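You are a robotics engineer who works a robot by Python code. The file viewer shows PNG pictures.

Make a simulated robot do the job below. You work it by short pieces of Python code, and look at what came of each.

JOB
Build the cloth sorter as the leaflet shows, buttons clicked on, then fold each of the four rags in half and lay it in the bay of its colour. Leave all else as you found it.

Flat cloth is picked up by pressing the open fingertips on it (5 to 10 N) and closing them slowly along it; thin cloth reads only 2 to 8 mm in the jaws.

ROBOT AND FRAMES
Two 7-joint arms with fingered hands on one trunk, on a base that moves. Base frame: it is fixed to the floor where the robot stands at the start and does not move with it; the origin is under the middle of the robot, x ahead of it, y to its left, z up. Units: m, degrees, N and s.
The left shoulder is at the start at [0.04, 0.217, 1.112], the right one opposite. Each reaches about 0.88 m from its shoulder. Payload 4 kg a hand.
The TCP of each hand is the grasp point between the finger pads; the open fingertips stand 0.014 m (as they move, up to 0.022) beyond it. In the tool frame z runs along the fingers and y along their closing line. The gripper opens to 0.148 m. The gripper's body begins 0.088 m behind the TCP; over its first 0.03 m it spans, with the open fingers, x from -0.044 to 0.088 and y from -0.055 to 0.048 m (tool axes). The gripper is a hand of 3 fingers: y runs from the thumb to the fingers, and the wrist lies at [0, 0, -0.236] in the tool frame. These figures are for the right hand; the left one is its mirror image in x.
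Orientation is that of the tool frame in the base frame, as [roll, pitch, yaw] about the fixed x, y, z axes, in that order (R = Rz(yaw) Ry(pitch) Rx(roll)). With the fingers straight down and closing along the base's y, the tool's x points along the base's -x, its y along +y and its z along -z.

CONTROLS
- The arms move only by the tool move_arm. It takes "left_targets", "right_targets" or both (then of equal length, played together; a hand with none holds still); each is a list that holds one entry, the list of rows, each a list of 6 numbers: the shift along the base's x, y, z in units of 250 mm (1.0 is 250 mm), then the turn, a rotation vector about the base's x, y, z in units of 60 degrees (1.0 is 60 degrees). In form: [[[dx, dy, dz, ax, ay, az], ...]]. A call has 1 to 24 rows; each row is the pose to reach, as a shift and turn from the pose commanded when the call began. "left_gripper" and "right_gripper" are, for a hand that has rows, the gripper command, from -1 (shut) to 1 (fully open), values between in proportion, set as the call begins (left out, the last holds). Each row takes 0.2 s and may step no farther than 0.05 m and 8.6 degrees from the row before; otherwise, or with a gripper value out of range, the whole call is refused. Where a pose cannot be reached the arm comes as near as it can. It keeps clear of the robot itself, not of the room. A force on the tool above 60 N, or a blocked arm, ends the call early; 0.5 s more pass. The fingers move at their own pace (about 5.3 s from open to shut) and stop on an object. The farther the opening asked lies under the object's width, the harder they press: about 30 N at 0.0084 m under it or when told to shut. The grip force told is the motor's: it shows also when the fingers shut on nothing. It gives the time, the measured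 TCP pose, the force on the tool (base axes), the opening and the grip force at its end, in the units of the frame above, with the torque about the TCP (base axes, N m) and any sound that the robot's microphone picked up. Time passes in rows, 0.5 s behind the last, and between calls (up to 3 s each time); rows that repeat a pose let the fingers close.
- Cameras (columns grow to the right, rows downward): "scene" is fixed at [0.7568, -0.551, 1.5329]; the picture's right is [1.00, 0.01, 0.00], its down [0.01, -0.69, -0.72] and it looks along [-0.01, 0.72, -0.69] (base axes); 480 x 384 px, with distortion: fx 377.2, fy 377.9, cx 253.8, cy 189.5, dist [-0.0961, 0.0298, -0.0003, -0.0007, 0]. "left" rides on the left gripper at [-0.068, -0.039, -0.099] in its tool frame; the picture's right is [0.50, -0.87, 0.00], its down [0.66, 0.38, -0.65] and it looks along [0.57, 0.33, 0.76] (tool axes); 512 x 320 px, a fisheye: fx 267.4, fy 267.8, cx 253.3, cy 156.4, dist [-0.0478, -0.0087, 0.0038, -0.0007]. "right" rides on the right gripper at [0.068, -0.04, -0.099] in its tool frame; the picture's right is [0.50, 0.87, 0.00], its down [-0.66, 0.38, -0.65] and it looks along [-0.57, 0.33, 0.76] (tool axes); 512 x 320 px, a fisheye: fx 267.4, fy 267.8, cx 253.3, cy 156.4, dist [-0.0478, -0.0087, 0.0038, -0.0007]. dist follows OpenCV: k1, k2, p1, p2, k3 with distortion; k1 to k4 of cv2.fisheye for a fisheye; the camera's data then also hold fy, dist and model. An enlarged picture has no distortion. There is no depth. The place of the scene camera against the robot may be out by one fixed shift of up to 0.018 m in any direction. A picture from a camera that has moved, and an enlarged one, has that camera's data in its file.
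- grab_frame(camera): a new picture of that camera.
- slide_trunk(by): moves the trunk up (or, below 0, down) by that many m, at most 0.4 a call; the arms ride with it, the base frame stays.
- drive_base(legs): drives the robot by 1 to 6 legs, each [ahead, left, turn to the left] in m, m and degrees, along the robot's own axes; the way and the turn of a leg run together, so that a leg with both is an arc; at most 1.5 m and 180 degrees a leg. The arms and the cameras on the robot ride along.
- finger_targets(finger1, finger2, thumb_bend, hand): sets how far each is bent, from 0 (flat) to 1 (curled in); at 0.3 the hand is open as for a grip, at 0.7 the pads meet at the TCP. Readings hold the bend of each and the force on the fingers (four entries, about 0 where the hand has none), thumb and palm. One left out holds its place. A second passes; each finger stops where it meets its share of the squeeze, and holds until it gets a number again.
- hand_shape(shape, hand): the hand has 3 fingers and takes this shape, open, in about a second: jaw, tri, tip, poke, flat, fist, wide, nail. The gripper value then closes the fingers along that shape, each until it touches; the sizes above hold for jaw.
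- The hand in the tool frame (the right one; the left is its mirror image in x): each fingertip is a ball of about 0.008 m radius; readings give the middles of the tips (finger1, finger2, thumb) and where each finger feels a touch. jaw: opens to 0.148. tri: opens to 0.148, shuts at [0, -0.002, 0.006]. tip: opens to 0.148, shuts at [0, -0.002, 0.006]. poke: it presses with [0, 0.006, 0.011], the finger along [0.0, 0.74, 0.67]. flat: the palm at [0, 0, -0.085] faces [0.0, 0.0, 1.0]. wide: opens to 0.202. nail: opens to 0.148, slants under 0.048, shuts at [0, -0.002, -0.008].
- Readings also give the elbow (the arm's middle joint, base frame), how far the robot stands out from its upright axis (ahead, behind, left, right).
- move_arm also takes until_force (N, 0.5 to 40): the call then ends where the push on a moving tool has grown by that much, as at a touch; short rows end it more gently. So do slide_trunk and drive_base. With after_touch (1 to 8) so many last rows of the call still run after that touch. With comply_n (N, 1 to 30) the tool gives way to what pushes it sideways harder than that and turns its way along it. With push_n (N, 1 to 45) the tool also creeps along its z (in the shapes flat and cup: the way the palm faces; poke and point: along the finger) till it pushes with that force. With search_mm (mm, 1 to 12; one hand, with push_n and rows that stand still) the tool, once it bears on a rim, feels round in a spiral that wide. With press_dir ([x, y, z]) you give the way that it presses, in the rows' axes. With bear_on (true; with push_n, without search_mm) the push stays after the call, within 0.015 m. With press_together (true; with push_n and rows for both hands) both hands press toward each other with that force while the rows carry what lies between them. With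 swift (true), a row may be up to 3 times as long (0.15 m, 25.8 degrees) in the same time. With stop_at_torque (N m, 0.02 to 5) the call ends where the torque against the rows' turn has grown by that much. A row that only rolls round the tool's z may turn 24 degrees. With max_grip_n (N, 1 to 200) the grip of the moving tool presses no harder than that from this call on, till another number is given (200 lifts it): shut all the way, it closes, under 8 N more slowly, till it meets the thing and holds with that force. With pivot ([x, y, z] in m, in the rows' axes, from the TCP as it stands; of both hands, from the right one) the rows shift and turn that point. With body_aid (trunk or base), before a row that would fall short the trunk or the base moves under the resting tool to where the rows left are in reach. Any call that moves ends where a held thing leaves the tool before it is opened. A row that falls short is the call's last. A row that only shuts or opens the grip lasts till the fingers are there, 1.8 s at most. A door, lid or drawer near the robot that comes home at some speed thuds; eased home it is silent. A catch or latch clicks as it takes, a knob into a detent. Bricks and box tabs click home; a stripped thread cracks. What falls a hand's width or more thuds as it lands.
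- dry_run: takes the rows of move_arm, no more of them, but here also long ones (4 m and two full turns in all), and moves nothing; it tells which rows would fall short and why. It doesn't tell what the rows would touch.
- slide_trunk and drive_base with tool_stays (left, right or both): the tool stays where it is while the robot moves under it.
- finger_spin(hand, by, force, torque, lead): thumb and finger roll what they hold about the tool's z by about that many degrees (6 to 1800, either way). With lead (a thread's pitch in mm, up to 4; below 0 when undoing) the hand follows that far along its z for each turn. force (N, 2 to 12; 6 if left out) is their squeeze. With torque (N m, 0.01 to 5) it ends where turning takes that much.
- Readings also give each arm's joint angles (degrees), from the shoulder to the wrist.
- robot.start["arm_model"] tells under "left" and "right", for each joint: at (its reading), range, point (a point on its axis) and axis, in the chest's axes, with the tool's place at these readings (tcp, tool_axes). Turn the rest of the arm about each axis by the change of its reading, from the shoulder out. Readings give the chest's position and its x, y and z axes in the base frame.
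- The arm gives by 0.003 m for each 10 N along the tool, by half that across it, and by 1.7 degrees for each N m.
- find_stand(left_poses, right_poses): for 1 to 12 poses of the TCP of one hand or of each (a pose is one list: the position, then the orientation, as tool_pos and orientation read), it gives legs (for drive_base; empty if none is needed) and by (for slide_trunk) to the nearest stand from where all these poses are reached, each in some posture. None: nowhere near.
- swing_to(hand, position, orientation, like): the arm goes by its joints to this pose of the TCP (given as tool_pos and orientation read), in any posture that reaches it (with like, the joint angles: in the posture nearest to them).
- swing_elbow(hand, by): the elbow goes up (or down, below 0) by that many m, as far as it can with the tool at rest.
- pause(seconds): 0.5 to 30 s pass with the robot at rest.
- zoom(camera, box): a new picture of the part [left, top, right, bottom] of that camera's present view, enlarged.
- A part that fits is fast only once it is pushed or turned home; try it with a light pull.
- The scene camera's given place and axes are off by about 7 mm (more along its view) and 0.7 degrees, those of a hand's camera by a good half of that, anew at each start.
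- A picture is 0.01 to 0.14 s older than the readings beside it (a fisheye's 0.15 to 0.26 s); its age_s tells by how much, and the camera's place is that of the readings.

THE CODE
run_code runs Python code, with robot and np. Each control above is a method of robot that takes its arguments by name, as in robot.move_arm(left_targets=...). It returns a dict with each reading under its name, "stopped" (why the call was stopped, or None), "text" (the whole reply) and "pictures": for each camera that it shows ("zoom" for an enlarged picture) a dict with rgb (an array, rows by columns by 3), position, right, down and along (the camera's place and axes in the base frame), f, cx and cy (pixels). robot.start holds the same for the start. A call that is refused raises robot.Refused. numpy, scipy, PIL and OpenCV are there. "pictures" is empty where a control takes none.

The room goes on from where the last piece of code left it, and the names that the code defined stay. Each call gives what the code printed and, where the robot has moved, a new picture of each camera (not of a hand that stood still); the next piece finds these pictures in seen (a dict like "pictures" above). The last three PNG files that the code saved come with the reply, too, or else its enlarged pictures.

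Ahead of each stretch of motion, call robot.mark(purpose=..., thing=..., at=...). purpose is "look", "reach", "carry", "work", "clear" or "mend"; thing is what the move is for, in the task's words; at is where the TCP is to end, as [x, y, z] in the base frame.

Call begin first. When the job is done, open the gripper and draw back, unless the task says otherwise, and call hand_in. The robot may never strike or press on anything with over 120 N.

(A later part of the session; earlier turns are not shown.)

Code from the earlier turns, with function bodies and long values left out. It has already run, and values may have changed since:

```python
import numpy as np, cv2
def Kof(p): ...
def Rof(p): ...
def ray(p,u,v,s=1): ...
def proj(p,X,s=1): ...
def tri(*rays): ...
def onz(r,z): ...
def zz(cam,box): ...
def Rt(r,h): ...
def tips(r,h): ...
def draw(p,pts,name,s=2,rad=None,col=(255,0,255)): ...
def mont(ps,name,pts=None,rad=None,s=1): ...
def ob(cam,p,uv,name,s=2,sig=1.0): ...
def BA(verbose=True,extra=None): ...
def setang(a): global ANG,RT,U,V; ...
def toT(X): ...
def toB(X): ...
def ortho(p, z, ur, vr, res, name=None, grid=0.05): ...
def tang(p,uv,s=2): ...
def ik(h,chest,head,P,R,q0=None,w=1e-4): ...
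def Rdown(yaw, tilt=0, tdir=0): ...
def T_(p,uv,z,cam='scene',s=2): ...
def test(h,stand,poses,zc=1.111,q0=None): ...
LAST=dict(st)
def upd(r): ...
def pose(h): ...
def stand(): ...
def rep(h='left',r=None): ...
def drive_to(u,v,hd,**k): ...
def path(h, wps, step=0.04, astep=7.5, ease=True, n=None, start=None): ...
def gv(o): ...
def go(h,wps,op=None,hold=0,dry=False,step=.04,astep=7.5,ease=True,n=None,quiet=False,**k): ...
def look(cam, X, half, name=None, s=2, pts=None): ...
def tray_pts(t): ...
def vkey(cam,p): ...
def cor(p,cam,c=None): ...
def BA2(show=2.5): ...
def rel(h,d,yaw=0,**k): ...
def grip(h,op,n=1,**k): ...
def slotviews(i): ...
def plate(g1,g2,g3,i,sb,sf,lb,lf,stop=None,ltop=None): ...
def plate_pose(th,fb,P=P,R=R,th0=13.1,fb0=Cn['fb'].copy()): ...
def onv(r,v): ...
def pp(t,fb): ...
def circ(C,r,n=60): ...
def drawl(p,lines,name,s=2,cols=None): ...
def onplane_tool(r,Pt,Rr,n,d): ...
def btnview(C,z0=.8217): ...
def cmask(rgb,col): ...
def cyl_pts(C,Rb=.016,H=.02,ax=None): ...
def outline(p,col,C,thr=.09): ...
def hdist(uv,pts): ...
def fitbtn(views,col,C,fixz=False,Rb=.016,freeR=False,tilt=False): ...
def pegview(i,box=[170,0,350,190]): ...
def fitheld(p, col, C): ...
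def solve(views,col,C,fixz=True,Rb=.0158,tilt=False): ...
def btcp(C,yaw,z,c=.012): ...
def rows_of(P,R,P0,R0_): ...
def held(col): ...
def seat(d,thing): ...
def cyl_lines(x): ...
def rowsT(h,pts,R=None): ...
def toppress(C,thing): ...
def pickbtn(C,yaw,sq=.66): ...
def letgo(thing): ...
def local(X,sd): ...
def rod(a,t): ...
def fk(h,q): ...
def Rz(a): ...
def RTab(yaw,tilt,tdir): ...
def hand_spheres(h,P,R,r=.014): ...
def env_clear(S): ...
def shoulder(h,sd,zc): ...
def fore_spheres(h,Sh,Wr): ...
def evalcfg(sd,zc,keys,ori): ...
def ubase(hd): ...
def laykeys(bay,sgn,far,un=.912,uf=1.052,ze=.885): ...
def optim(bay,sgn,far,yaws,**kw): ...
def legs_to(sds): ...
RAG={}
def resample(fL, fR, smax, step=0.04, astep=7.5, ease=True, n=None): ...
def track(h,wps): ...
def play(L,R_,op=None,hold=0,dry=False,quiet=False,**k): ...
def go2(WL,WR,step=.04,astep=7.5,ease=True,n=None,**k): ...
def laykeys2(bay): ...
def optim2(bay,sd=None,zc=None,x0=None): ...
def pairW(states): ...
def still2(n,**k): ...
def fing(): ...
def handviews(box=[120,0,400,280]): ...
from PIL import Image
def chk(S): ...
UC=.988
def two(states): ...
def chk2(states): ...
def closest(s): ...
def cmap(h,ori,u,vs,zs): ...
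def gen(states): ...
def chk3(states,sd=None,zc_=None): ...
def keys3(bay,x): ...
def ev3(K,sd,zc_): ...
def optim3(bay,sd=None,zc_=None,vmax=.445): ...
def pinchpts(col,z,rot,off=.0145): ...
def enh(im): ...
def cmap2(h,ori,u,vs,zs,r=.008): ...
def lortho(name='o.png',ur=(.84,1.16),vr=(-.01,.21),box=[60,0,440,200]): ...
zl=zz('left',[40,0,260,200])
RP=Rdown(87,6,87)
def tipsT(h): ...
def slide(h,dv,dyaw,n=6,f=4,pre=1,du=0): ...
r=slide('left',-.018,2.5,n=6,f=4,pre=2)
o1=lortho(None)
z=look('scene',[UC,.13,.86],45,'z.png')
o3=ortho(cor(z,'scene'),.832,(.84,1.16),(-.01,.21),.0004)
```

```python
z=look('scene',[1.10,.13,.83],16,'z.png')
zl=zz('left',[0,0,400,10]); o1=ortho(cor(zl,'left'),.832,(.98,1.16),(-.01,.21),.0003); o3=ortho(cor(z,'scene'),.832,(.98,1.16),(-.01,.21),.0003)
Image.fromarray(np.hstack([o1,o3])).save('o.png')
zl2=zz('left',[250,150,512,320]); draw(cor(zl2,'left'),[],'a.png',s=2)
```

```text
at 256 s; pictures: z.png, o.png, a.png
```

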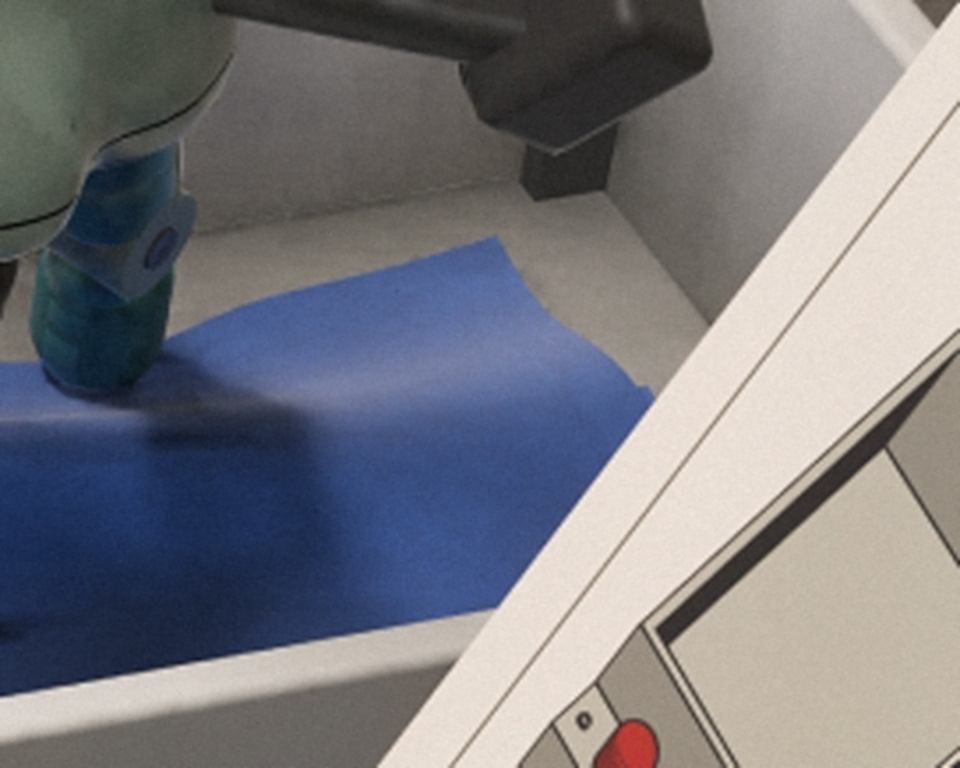

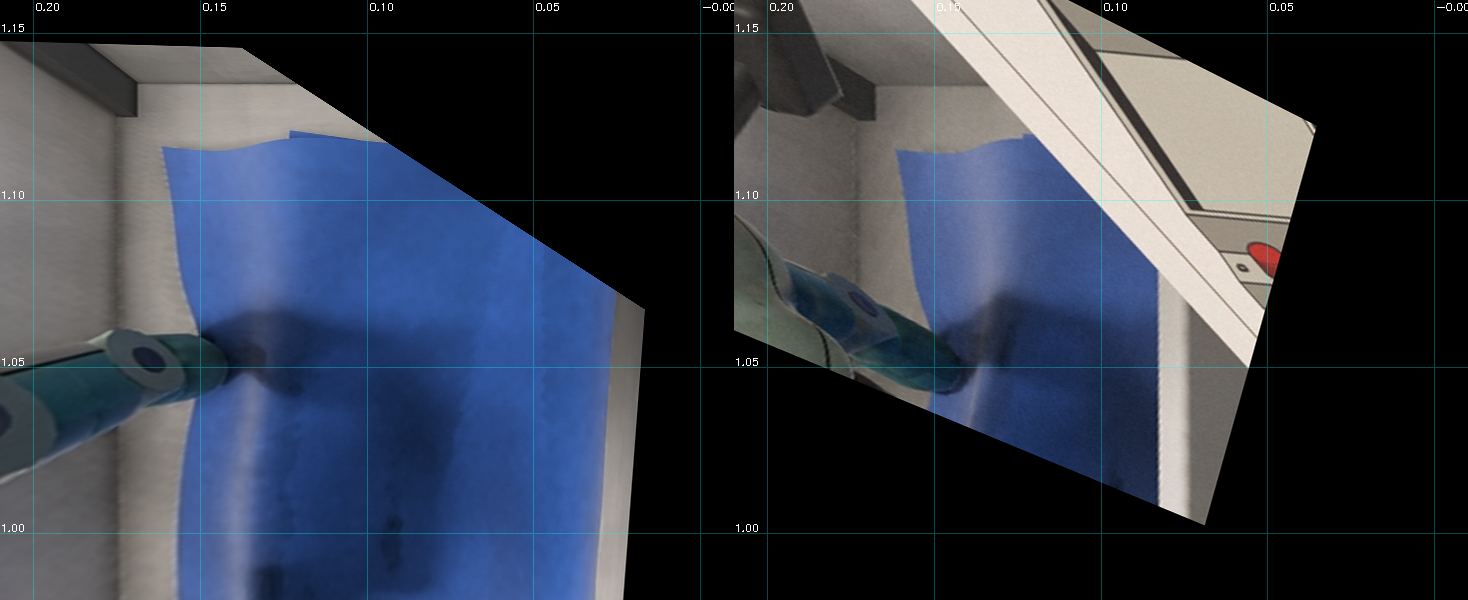

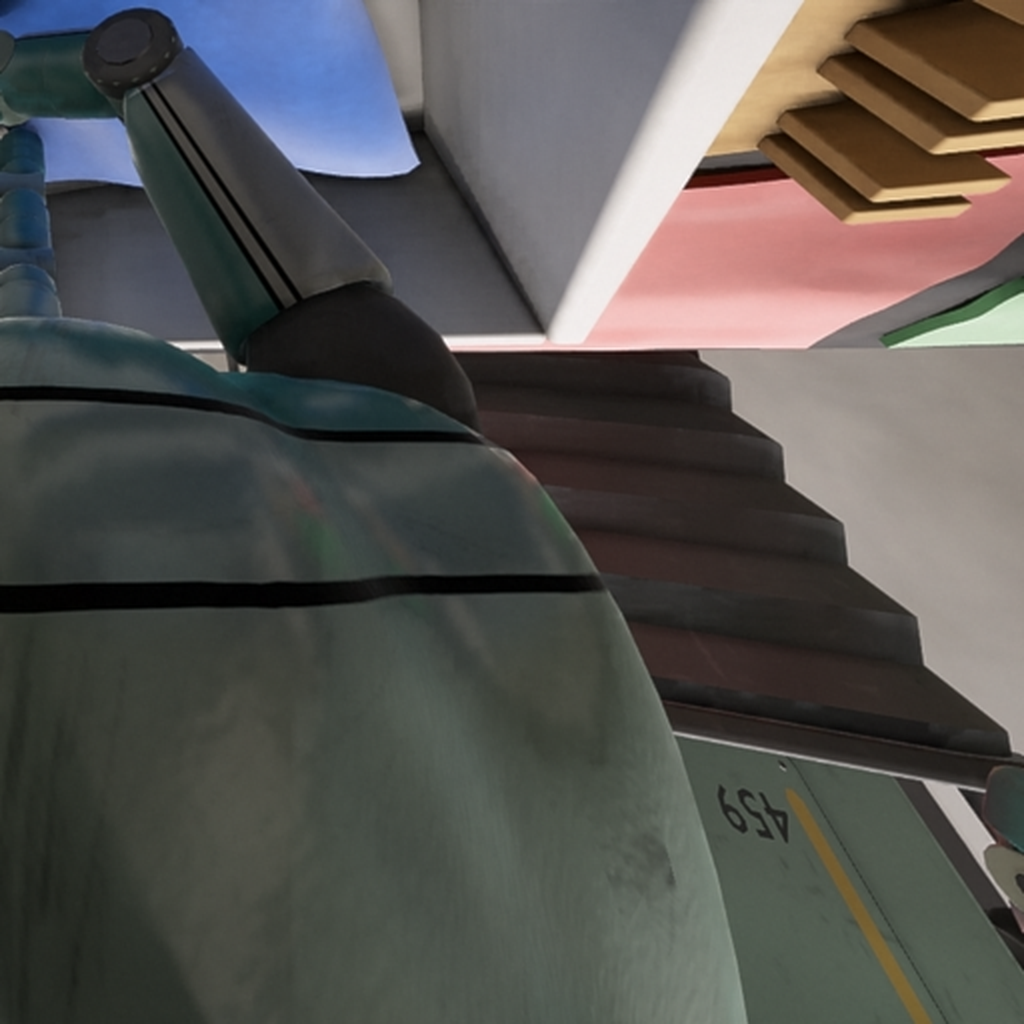

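```python
r=slide('left',-.012,1.0,n=4,f=4,pre=0)
print(tipsT('left').round(4))
RP=Rdown(84,6,84)
r=go('left',[(np.array([.98,.095,.856]),Rdown(90,6,87)),(np.array([.948,.112,.858]),RP)],step=.02)
print(tipsT('left').round(4))
def both(name='o.png',box=[60,0,440,200]):
    global z
    zl=zz('left',box); o1=ortho(cor(zl,'left'),.832,(.84,1.16),(-.01,.21),.0004); z=look('scene',[UC,.13,.86],45,'z.png'); o3=ortho(cor(z,'scene'),.832,(.84,1.16),(-.01,.21),.0004)
    Image.fromarray(np.hstack([o1,o3])).save(name)
both(box=[0,0,470,160])
```

```text
t 257.3 stop None | left T [0.9812 0.0941 0.8381] yaw 90.58 z [-0.0046  0.1097 -0.994 ] F [0.7 1.6 3.8] M [0.14 0.05 0.04] open 0.0693 grip 0.1 q [  90.   25. -102.   36. -118.  104.  -89.]
[[1.0514 0.1372 0.8373]
 [0.9109 0.1351 0.8366]
 [0.9814 0.1142 0.8795]]
t 259.9 stop None | left T [0.9472 0.1123 0.8561] yaw 84.13 z [ 0.0157  0.1017 -0.9947] F [ 0.6 -0.3 -0.3] M [0.04 0.08 0.02] open 0.0691 grip 0.1 q [  94.   36. -103.   61. -120.  104.  -82.]
[[1.0194 0.1451 0.8548]
 [0.8824 0.1597 0.8539]
 [0.9493 0.1325 0.8973]]
at 260 s; pictures: scene, left, z.png, o.png
```

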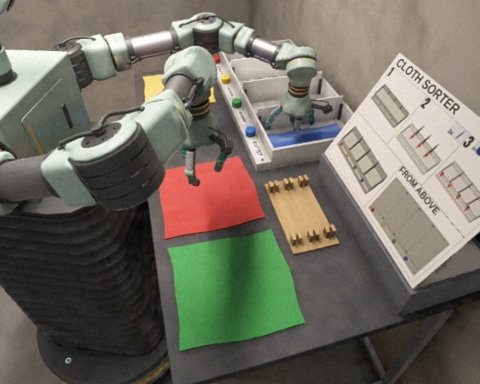

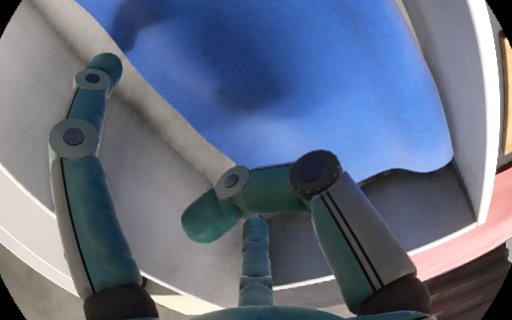

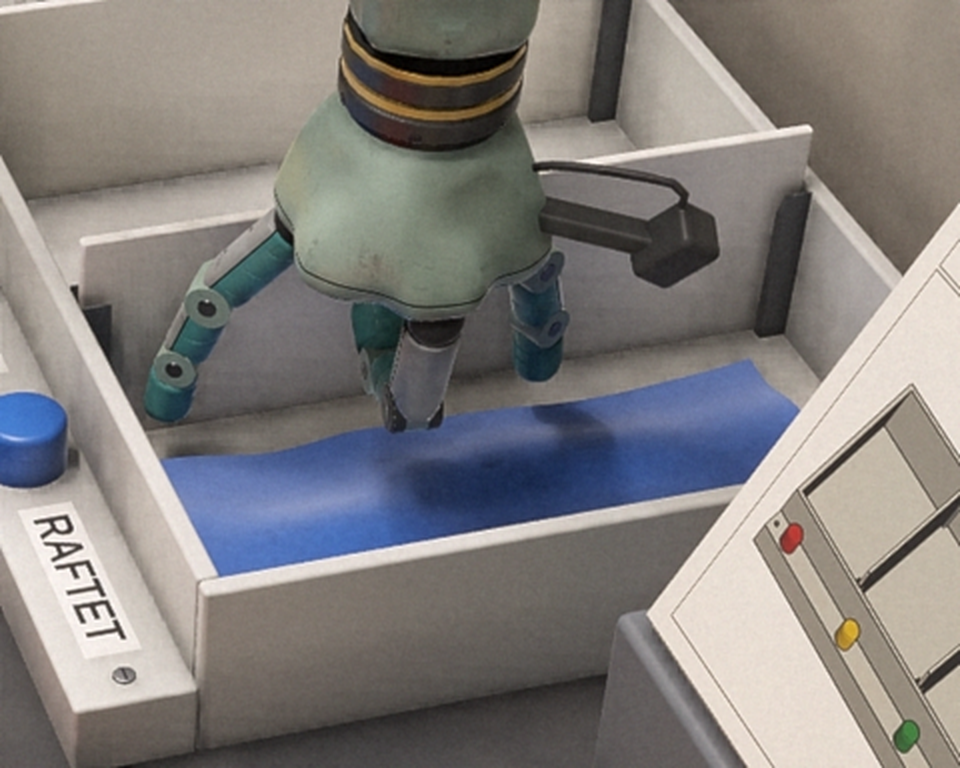

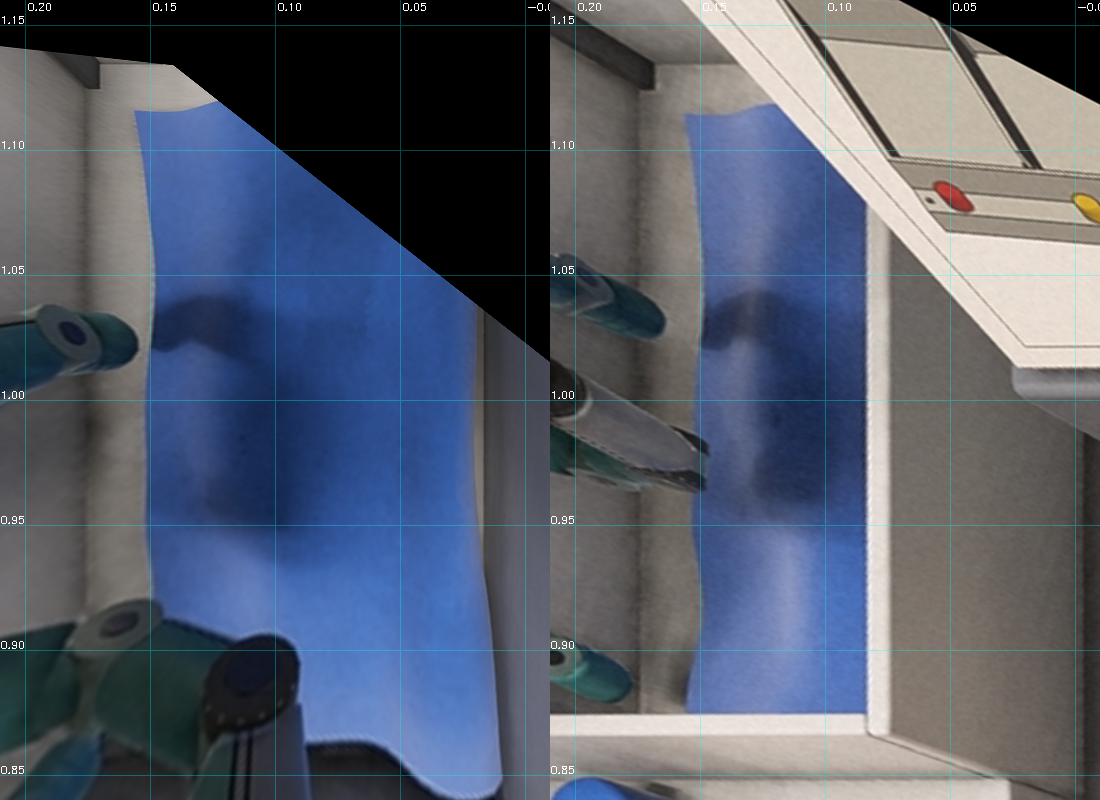

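```python
for u in (.912,.918,.925):
    cmap2('left',(90,0,0),u,[.12,.125,.13,.135,.14,.145],[.839],r=.033)
cmap2('left',(90,0,0),.918,[.05,.06,.07,.08,.10,.12,.135,.14,.145],[.93,.915,.90,.88,.86,.84],r=.014)
z=look('scene',[.92,.12,.83],24,'z.png'); zl=zz('left',[150,120,470,320]); draw(cor(zl,'left'),[],'a.png',s=2)
```

```text
left [90  0  0]
        0.120  0.125  0.130  0.135  0.140  0.145
0.839   0.001  0.001  0.001  0.001 -0.001 -0.006
left [90  0  0]
        0.120  0.125  0.130  0.135  0.140  0.145
0.839   0.007  0.007  0.007  0.004 -0.001 -0.006
left [90  0  0]
        0.120  0.125  0.130  0.135  0.140  0.145
0.839   0.014  0.014  0.009  0.004 -0.001 -0.006
left [90  0  0]
        0.050  0.060  0.070  0.080  0.100  0.120  0.135  0.140  0.145
0.930   0.031  0.037  0.044  0.051  0.056  0.042  0.030  0.026  0.021
0.915   0.019  0.027  0.033  0.040  0.045  0.036  0.022  0.017  0.013
0.900   0.010  0.015  0.022  0.031  0.037  0.031  0.017  0.013  0.008
0.880  -0.005  0.005  0.012  0.019  0.027  0.024  0.010  0.006  0.002
0.860  -0.015 -0.006  0.002  0.008  0.017  0.017  0.008  0.003 -0.002
0.840  -0.016 -0.016 -0.006  0.004  0.014  0.014  0.008  0.003 -0.002
at 260 s; pictures: z.png, a.png
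```

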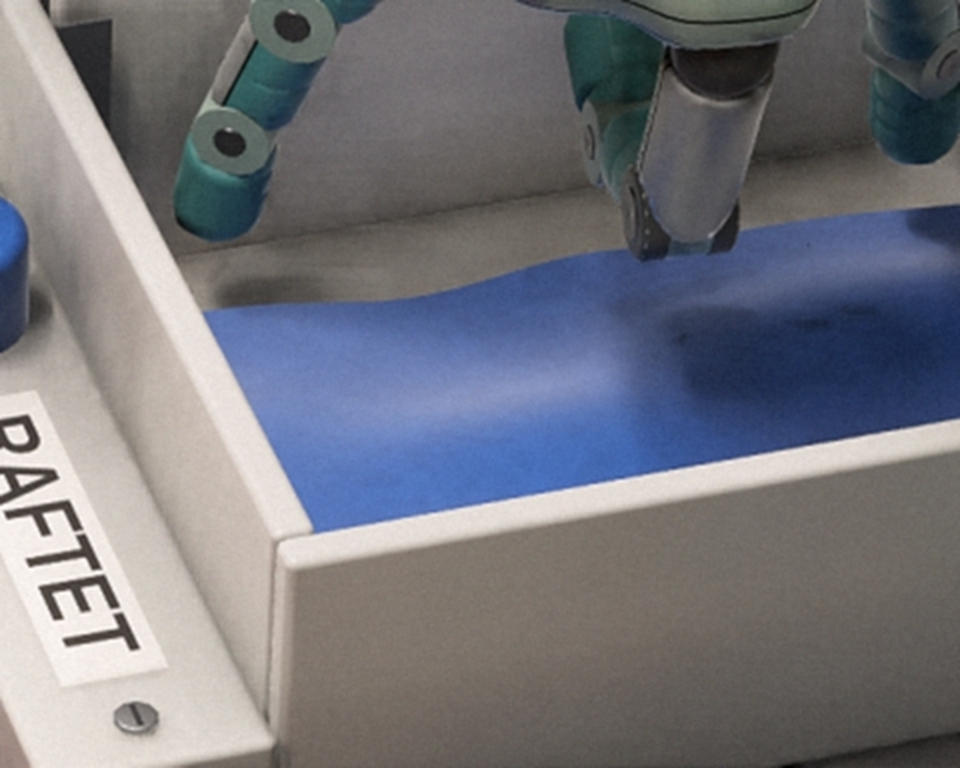

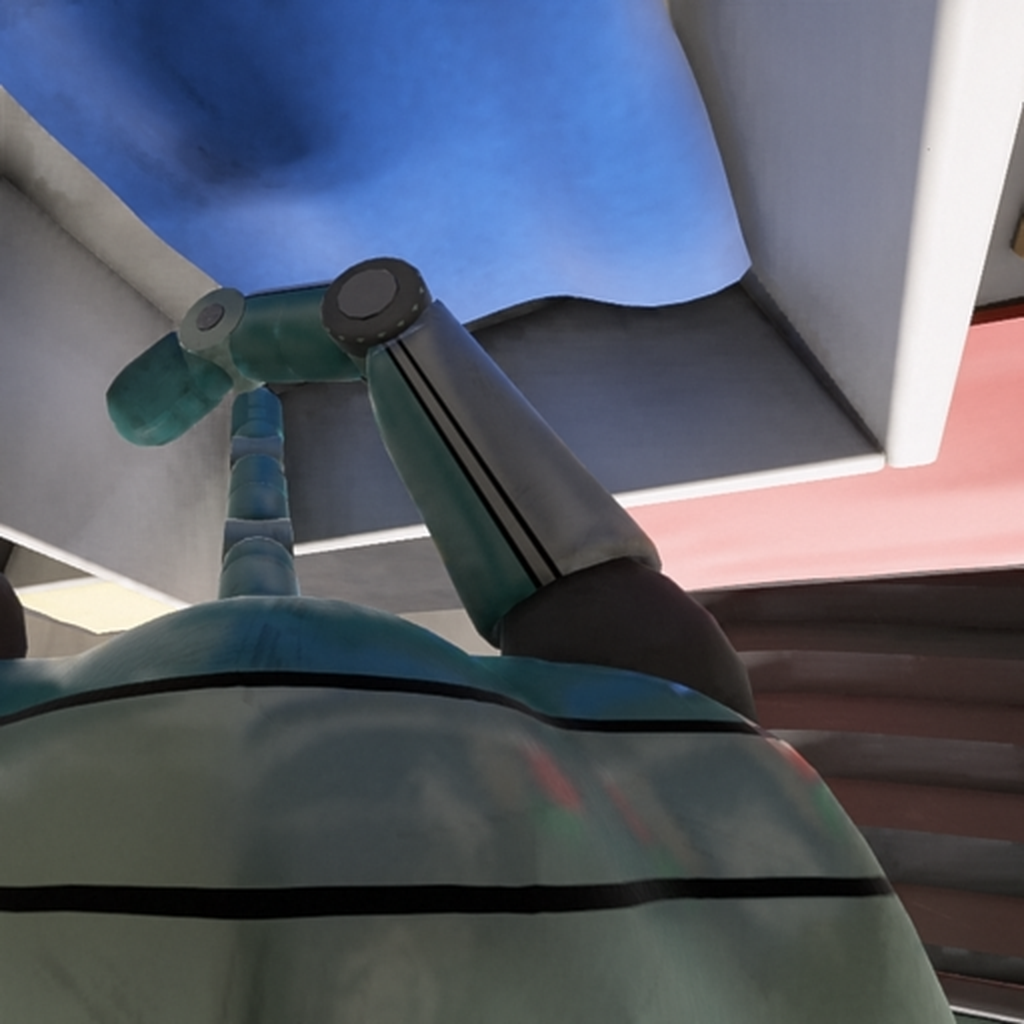

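```python
robot.mark(purpose='mend',thing='blue rag: pinch the upper layer near its front corner',at=[float(x) for x in toB([.918,.129,.84])])
r=upd(robot.finger_targets(finger1=.575,finger2=.575,thumb_bend=.575,hand='left')); print(LAST['left_bend'],LAST['left_fingertips'])
RP=Rdown(90,3,-90)
r=go('left',[(np.array([.918,.128,.853]),RP)],step=.012,op=.046,hold=1)
print(LAST['left_shape'],LAST['left_bend'],tipsT('left').round(4))
z=look('scene',[.92,.12,.84],26,'z.png')
```

```text
[0.56, 0.55, 0.57] [[-0.0295, 0.017, 0.0071], [0.0304, 0.016, 0.007], [0.0007, -0.0178, -0.0055]]
t 263.4 stop None | left T [0.918  0.1278 0.8529] yaw 89.82 z [-0.0054 -0.0523 -0.9986] F [ 0.7 -0.3 -0.1] M [0.06 0.13 0.01] open 0.0455 grip 0.1 q [  91.   46.  -96.   73. -116.   99.  -72.]
jaw [0.58, 0.58, 0.58] [[0.945  0.1423 0.8466]
 [0.8911 0.142  0.8465]
 [0.9182 0.0964 0.8486]]
at 263 s; pictures: scene, left, z.png
```

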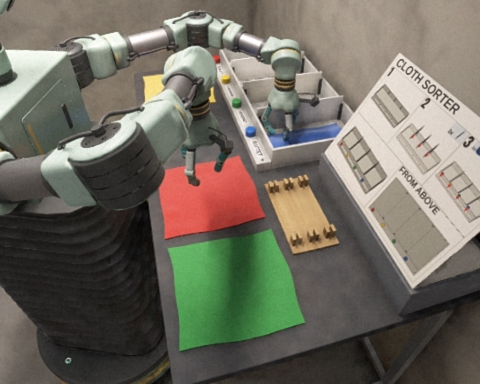

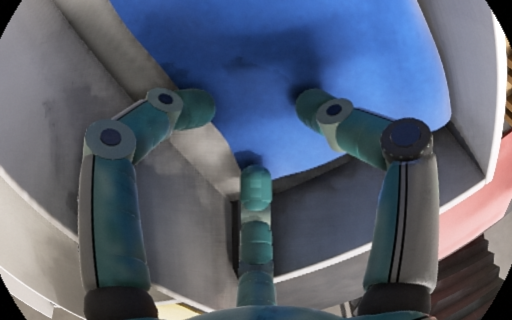

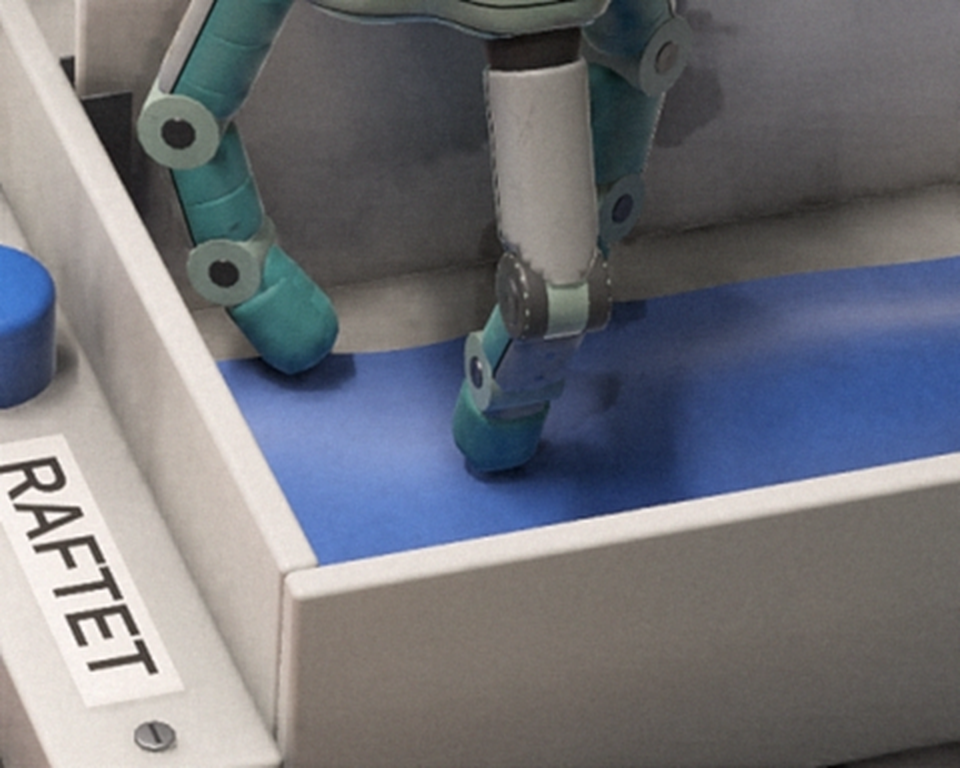

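```python
rows=rowsT('left',[[.918,.1305,z_] for z_ in (.850,.847,.845,.845,.845)])
r=upd(robot.move_arm(left_targets=[rows],push_n=7,press_dir=[0,0,-1])); rep('left',r); print(tipsT('left').round(4))
rows=[list(toB([0,.004*min(1,(i+1)/6),0])/.25)+[0,0,0] for i in range(10)]
r=upd(robot.move_arm(left_targets=[rows],push_n=7,press_dir=[0,0,-1],left_gripper=-1)); rep('left',r)
r=go('left',[(np.array([.918,.128,.86]),RP),(np.array([.918,.115,.885]),RP)],step=.012,hold=1)
z=look('scene',[.95,.12,.86],40,'z.png'); zl=zz('left',[60,0,470,320]); draw(cor(zl,'left'),[],'a.png',s=2)
```

```text
t 264.7 stop None | left T [0.9184 0.1289 0.8445] yaw 89.91 z [-0.0036 -0.0576 -0.9983] F [-0.8 -0.3  9.9] M [-0.07  0.08 -0.01] open 0.0466 grip 0.1 q [  90.   46.  -96.   73. -116.   98.  -72.]
[[0.9454 0.1434 0.8382]
 [0.8914 0.1438 0.8377]
 [0.9187 0.0975 0.8404]]
t 269.2 stop None | left T [0.9184 0.1325 0.8435] yaw 89.81 z [-0.0019 -0.0576 -0.9983] F [ 0.5 -2.1  6.8] M [-0.    0.06  0.02] open 0.007 grip 24.9 q [  90.   47.  -96.   73. -116.   98.  -72.]
t 270.5 stop stopped in row 5 (left hand): the held thing left the tool; the commanded pose is now the measured one | left T [0.9178 0.122  0.872 ] yaw 89.81 z [-0.0037 -0.0471 -0.9989] F [ 0.3  0.  -0.6] M [-0.    0.05  0.  ] open 0.0 grip 0.1 q [  94.   46.  -97.   73. -116.  102.  -72.]
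   > stopped in row 5 (left hand): the held thing left the tool; the commanded pose is now the measured one
at 270 s; pictures: scene, left, z.png, a.png
```

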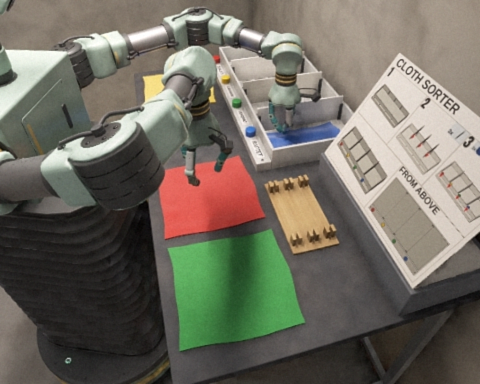

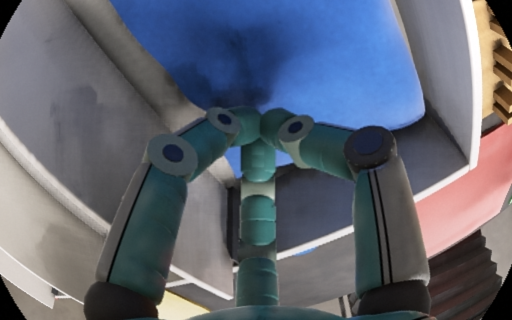

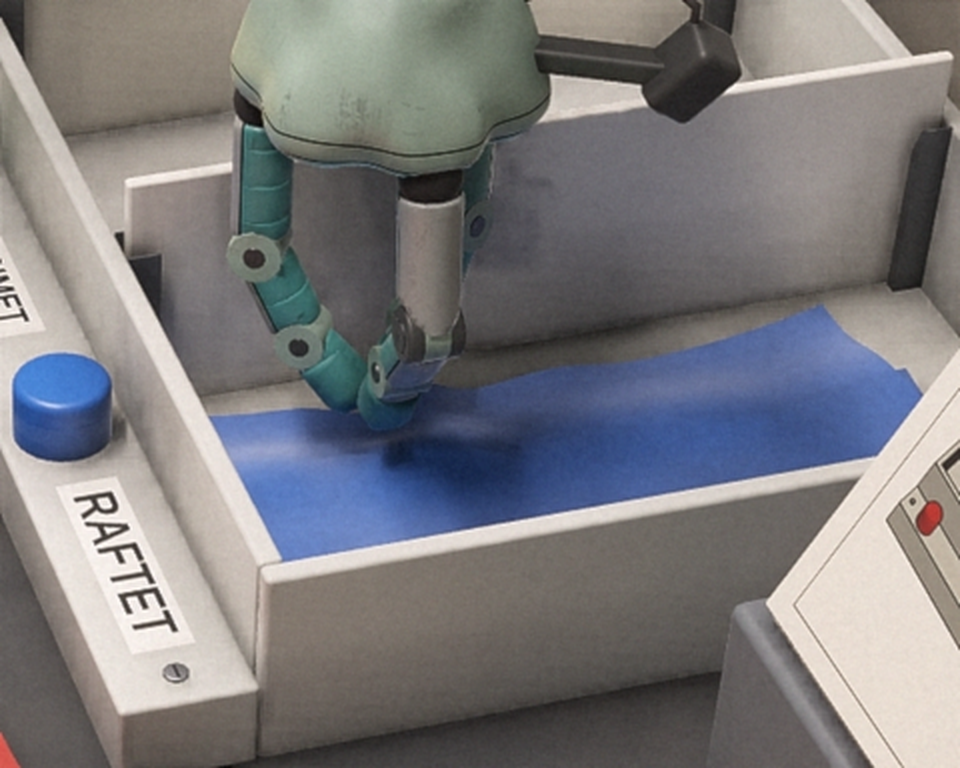

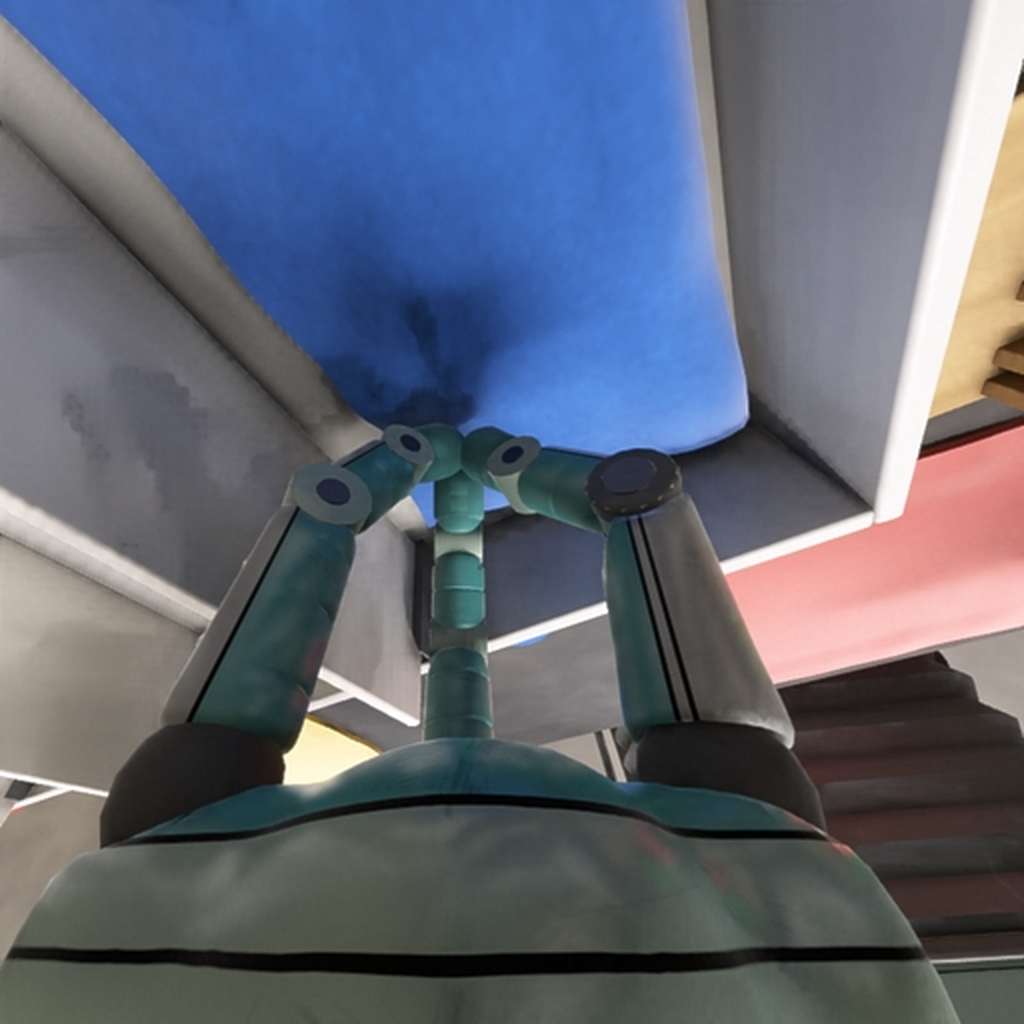

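```python
both(box=[0,0,470,160])
```

```text
at 270 s; pictures: z.png, o.png
```

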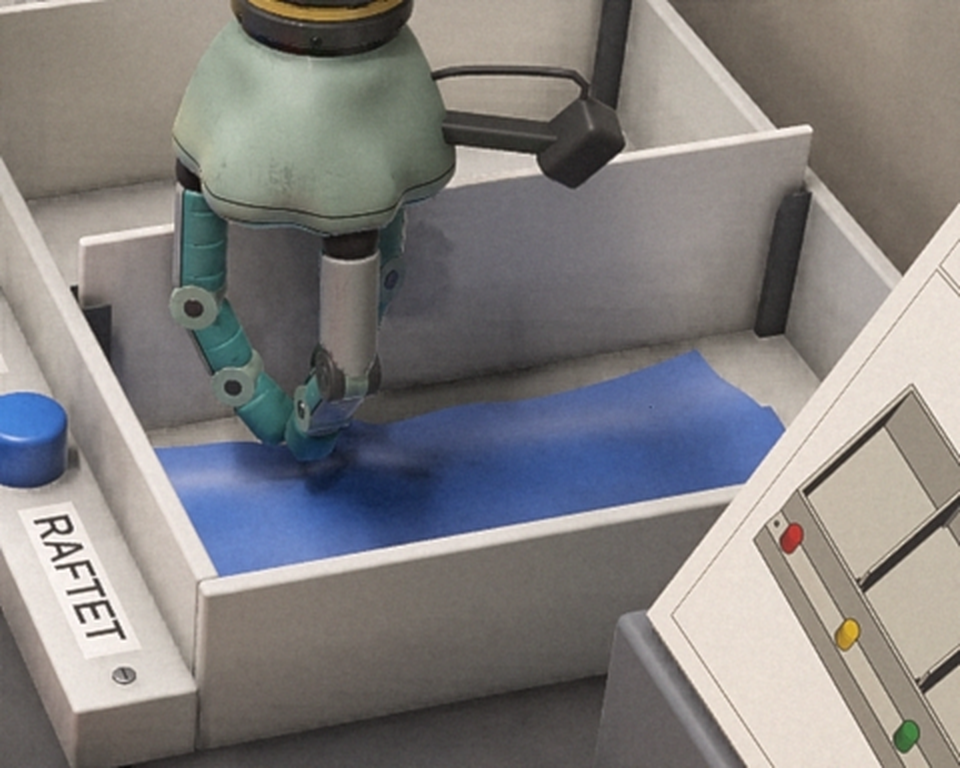

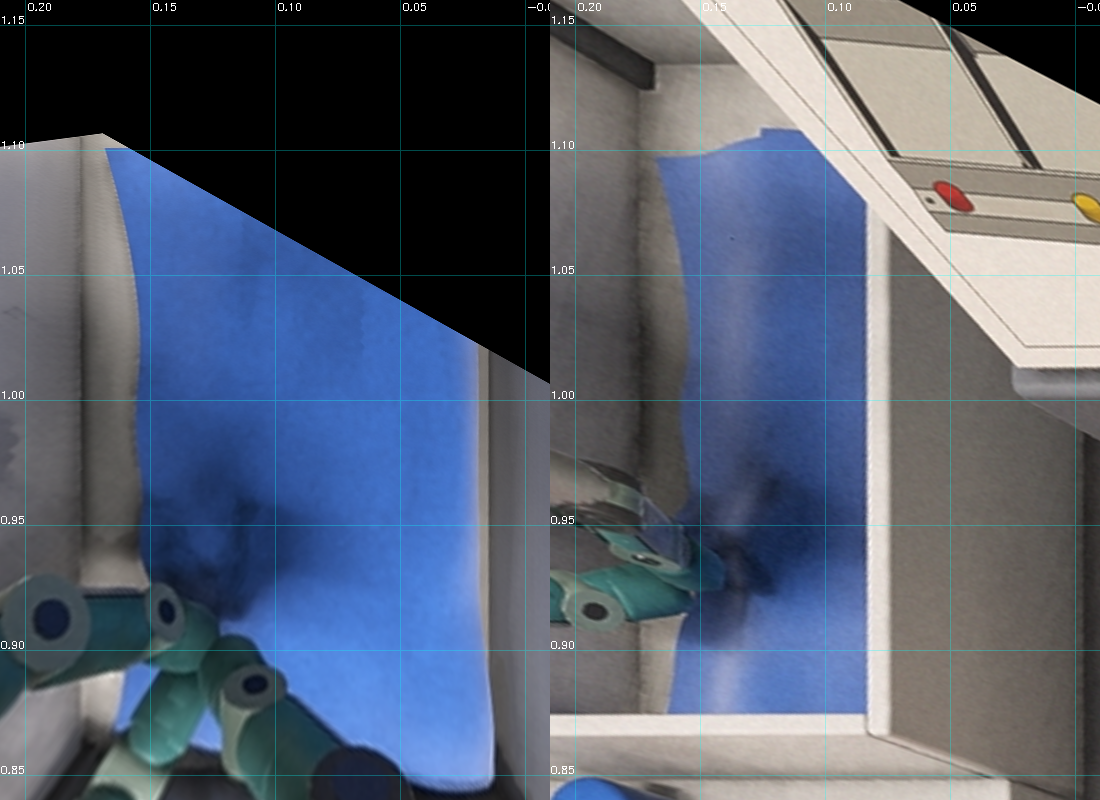

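```python
robot.mark(purpose='mend',thing='blue rag: push the overhang back',at=[float(x) for x in toB([.982,.083,.835])])
r=go('left',[(np.array([.982,.102,.868]),Rdown(89,0,0))],step=.025)
r=upd(robot.finger_targets(finger1=.21,finger2=.21,thumb_bend=1.0,hand='left')); print(LAST['left_bend'],LAST['left_fingertips'])
r=go('left',[(np.array([.982,.102,.852]),Rdown(89,0,0))],step=.008,hold=2)
print(LAST['left_bend'],LAST['left_fingertips'],tipsT('left').round(4))
both(box=[0,0,470,160])
```

```text
t 272.2 stop None | left T [0.9826 0.1024 0.8678] yaw 89.30 z [-0.     -0.0035 -1.    ] F [-0.2  0.3 -0.3] M [-0.07 -0.04  0.03] open 0.0 grip 3.1 q [  93.   31. -100.   42. -114.  103.  -90.]
[0.21, 0.21, 1.0] [[-0.0795, 0.046, 0.0007], [0.0795, 0.0464, 0.001], [0.0001, 0.0282, -0.0411]]
t 276.2 stop None | left T [0.9822 0.1021 0.8516] yaw 88.80 z [ 0.0018  0.0035 -1.    ] F [ 0.5 -0.3 -0.1] M [0.03 0.1  0.02] open 0.0751 grip 0.0 q [  91.   31. -100.   42. -114.  102.  -89.]
[0.21, 0.21, 0.98] [[-0.0795, 0.046, 0.0007], [0.0795, 0.0464, 0.001], [0.0001, 0.0274, -0.037]] [[1.0627 0.1465 0.8512]
 [0.9037 0.1502 0.8506]
 [0.9826 0.1294 0.8887]]
at 276 s; pictures: scene, left, z.png, o.png
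```

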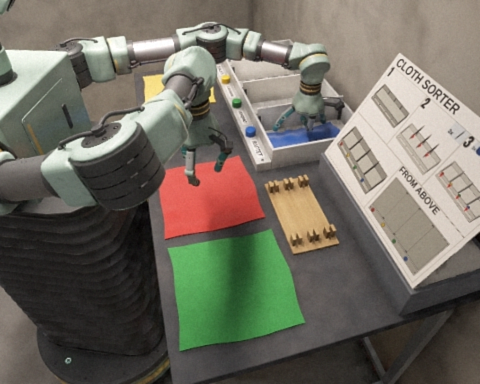

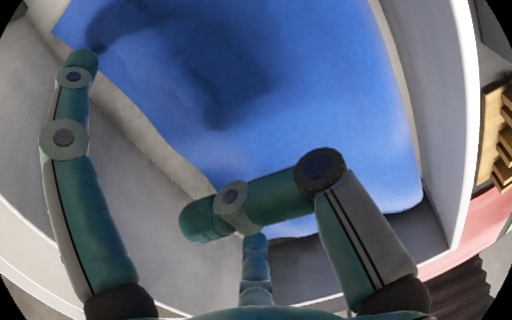

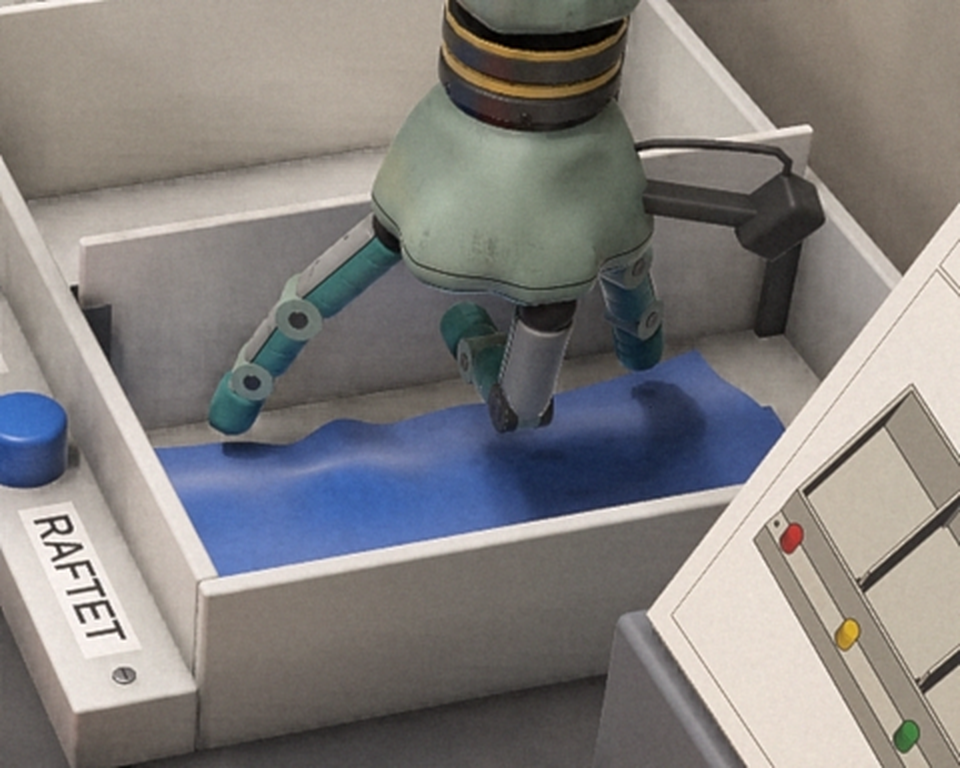

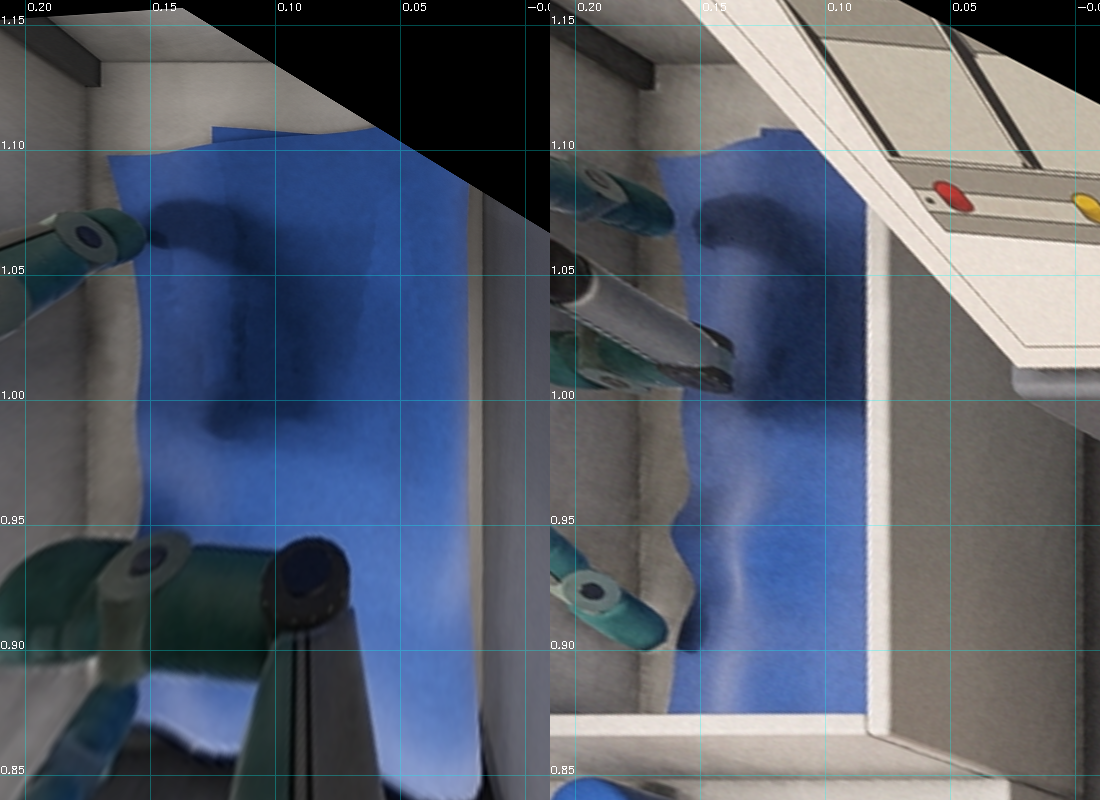

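```python
RP=Rdown(90,1.5,-90)
rows=rowsT('left',[[.983,.1065,z_] for z_ in (.847,.842,.839,.839)],RP)
r=upd(robot.move_arm(left_targets=[rows],push_n=4,press_dir=[0,0,-1])); rep('left',r); print(tipsT('left').round(4))
r=slide('left',-.023,0,n=8,f=4,pre=0,du=.005); print(tipsT('left').round(4))
both(box=[0,0,470,160])
```

```text
t 277.3 stop None | left T [0.9826 0.1059 0.8377] yaw 89.80 z [ 0.0017 -0.0192 -0.9998] F [ 0.7 -0.6  7.2] M [0.3  0.18 0.02] open 0.0751 grip 0.0 q [  89.   32.  -99.   42. -113.   99.  -88.]
[[1.0642 0.1523 0.8376]
 [0.9021 0.1531 0.8372]
 [0.983  0.1347 0.873 ]]
t 279.4 stop None | left T [0.9884 0.0844 0.8373] yaw 90.00 z [-0.     -0.0209 -0.9998] F [0.4 1.9 4.5] M [0.16 0.08 0.  ] open 0.0745 grip 0.0 q [  89.   27.  -99.   35. -113.  100.  -91.]
[[1.0694 0.1324 0.837 ]
 [0.9059 0.1326 0.8378]
 [0.9884 0.1137 0.8691]]
at 279 s; pictures: scene, left, z.png, o.png
```

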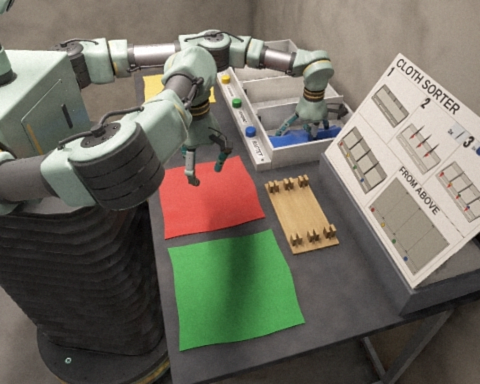

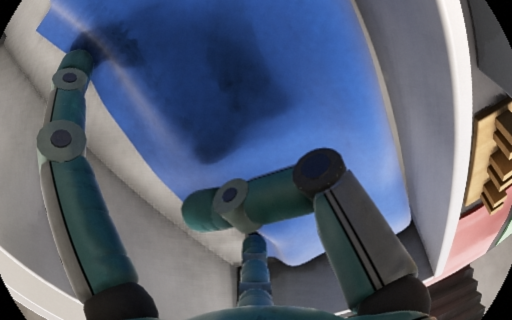

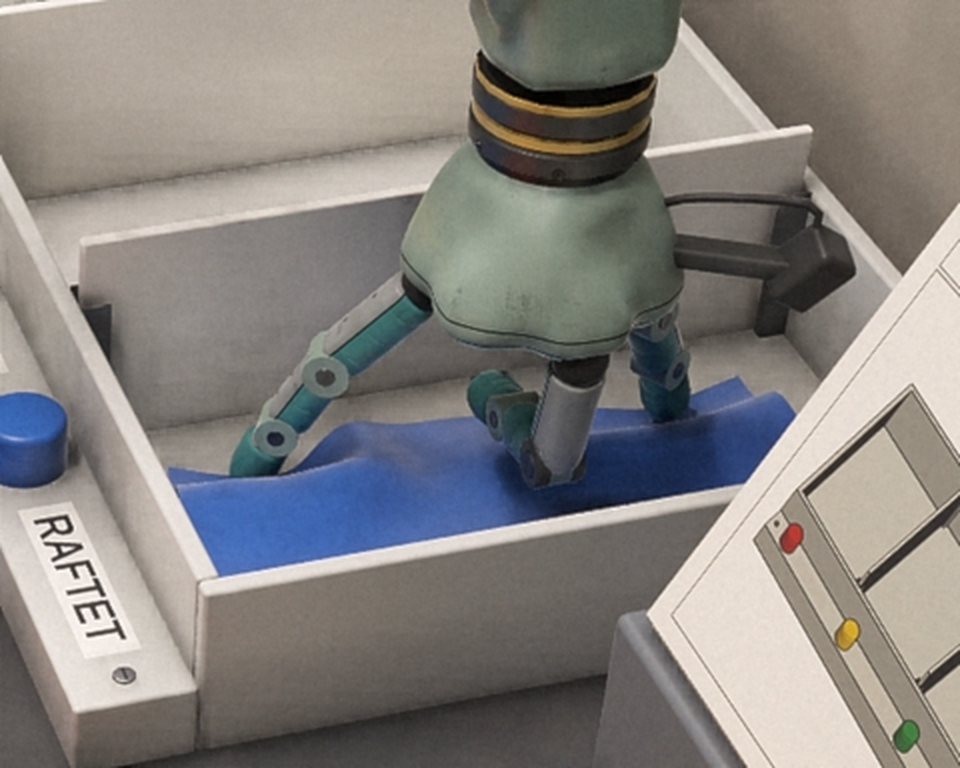

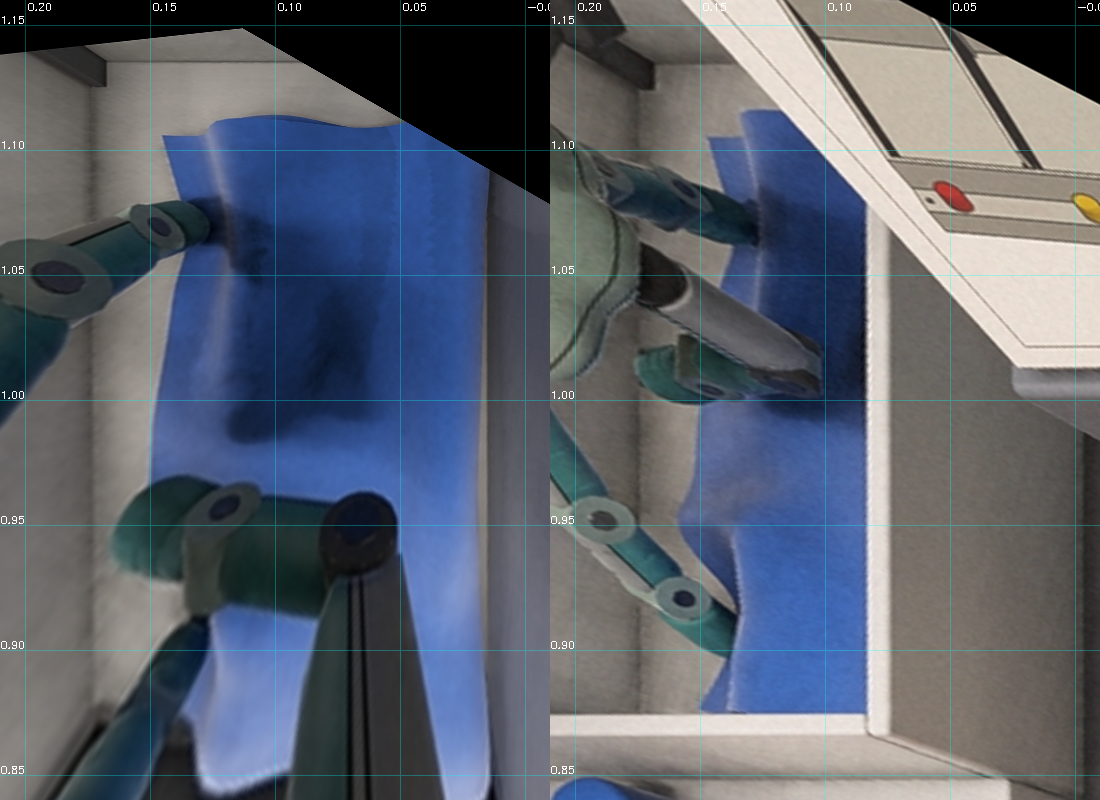

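```python
robot.mark(purpose='clear',thing='blue rag',at=[float(x) for x in toB([.96,.10,.97])])
r=go('left',[(np.array([.987,.09,.87]),RP),(np.array([.965,.10,.97]),Rdown(90,5,0))],step=.04,op=.055)
both(box=[0,0,470,260])
SP=.155
def pinchpts(col,z,rot,bL=.017,bR=.025):
    # bL,bR: how far the pinch line is shifted toward the finger side at each hand (the lower layer needs more cloth)
    c=RAG[col][0]; a=np.radians(rot); eu=np.array([np.cos(a),np.sin(a)]); ev=np.array([-np.sin(a),np.cos(a)])
    return np.r_[c+ev*SP/2-eu*(.0085+bL),z],np.r_[c-ev*SP/2-eu*(.0085+bR),z]
p=robot.grab_frame(camera='right')['pictures']['right']
zr=zz('right',[0,0,512,320]); o=ortho(cor(zr,'right'),.826,(.49,.80),(-.20,.12),.0004,'a.png')
```

```text
t 281.2 stop None | left T [0.9637 0.0989 0.9682] yaw 89.78 z [ 0.0871 -0.0038 -0.9962] F [ 0.6  0.1 -0.6] M [-0.04  0.07  0.  ] open 0.0542 grip 0.1 q [ 105.   36. -102.   59. -116.  108.  -81.]
at 281 s; pictures: scene, left, z.png, o.png, a.png
```

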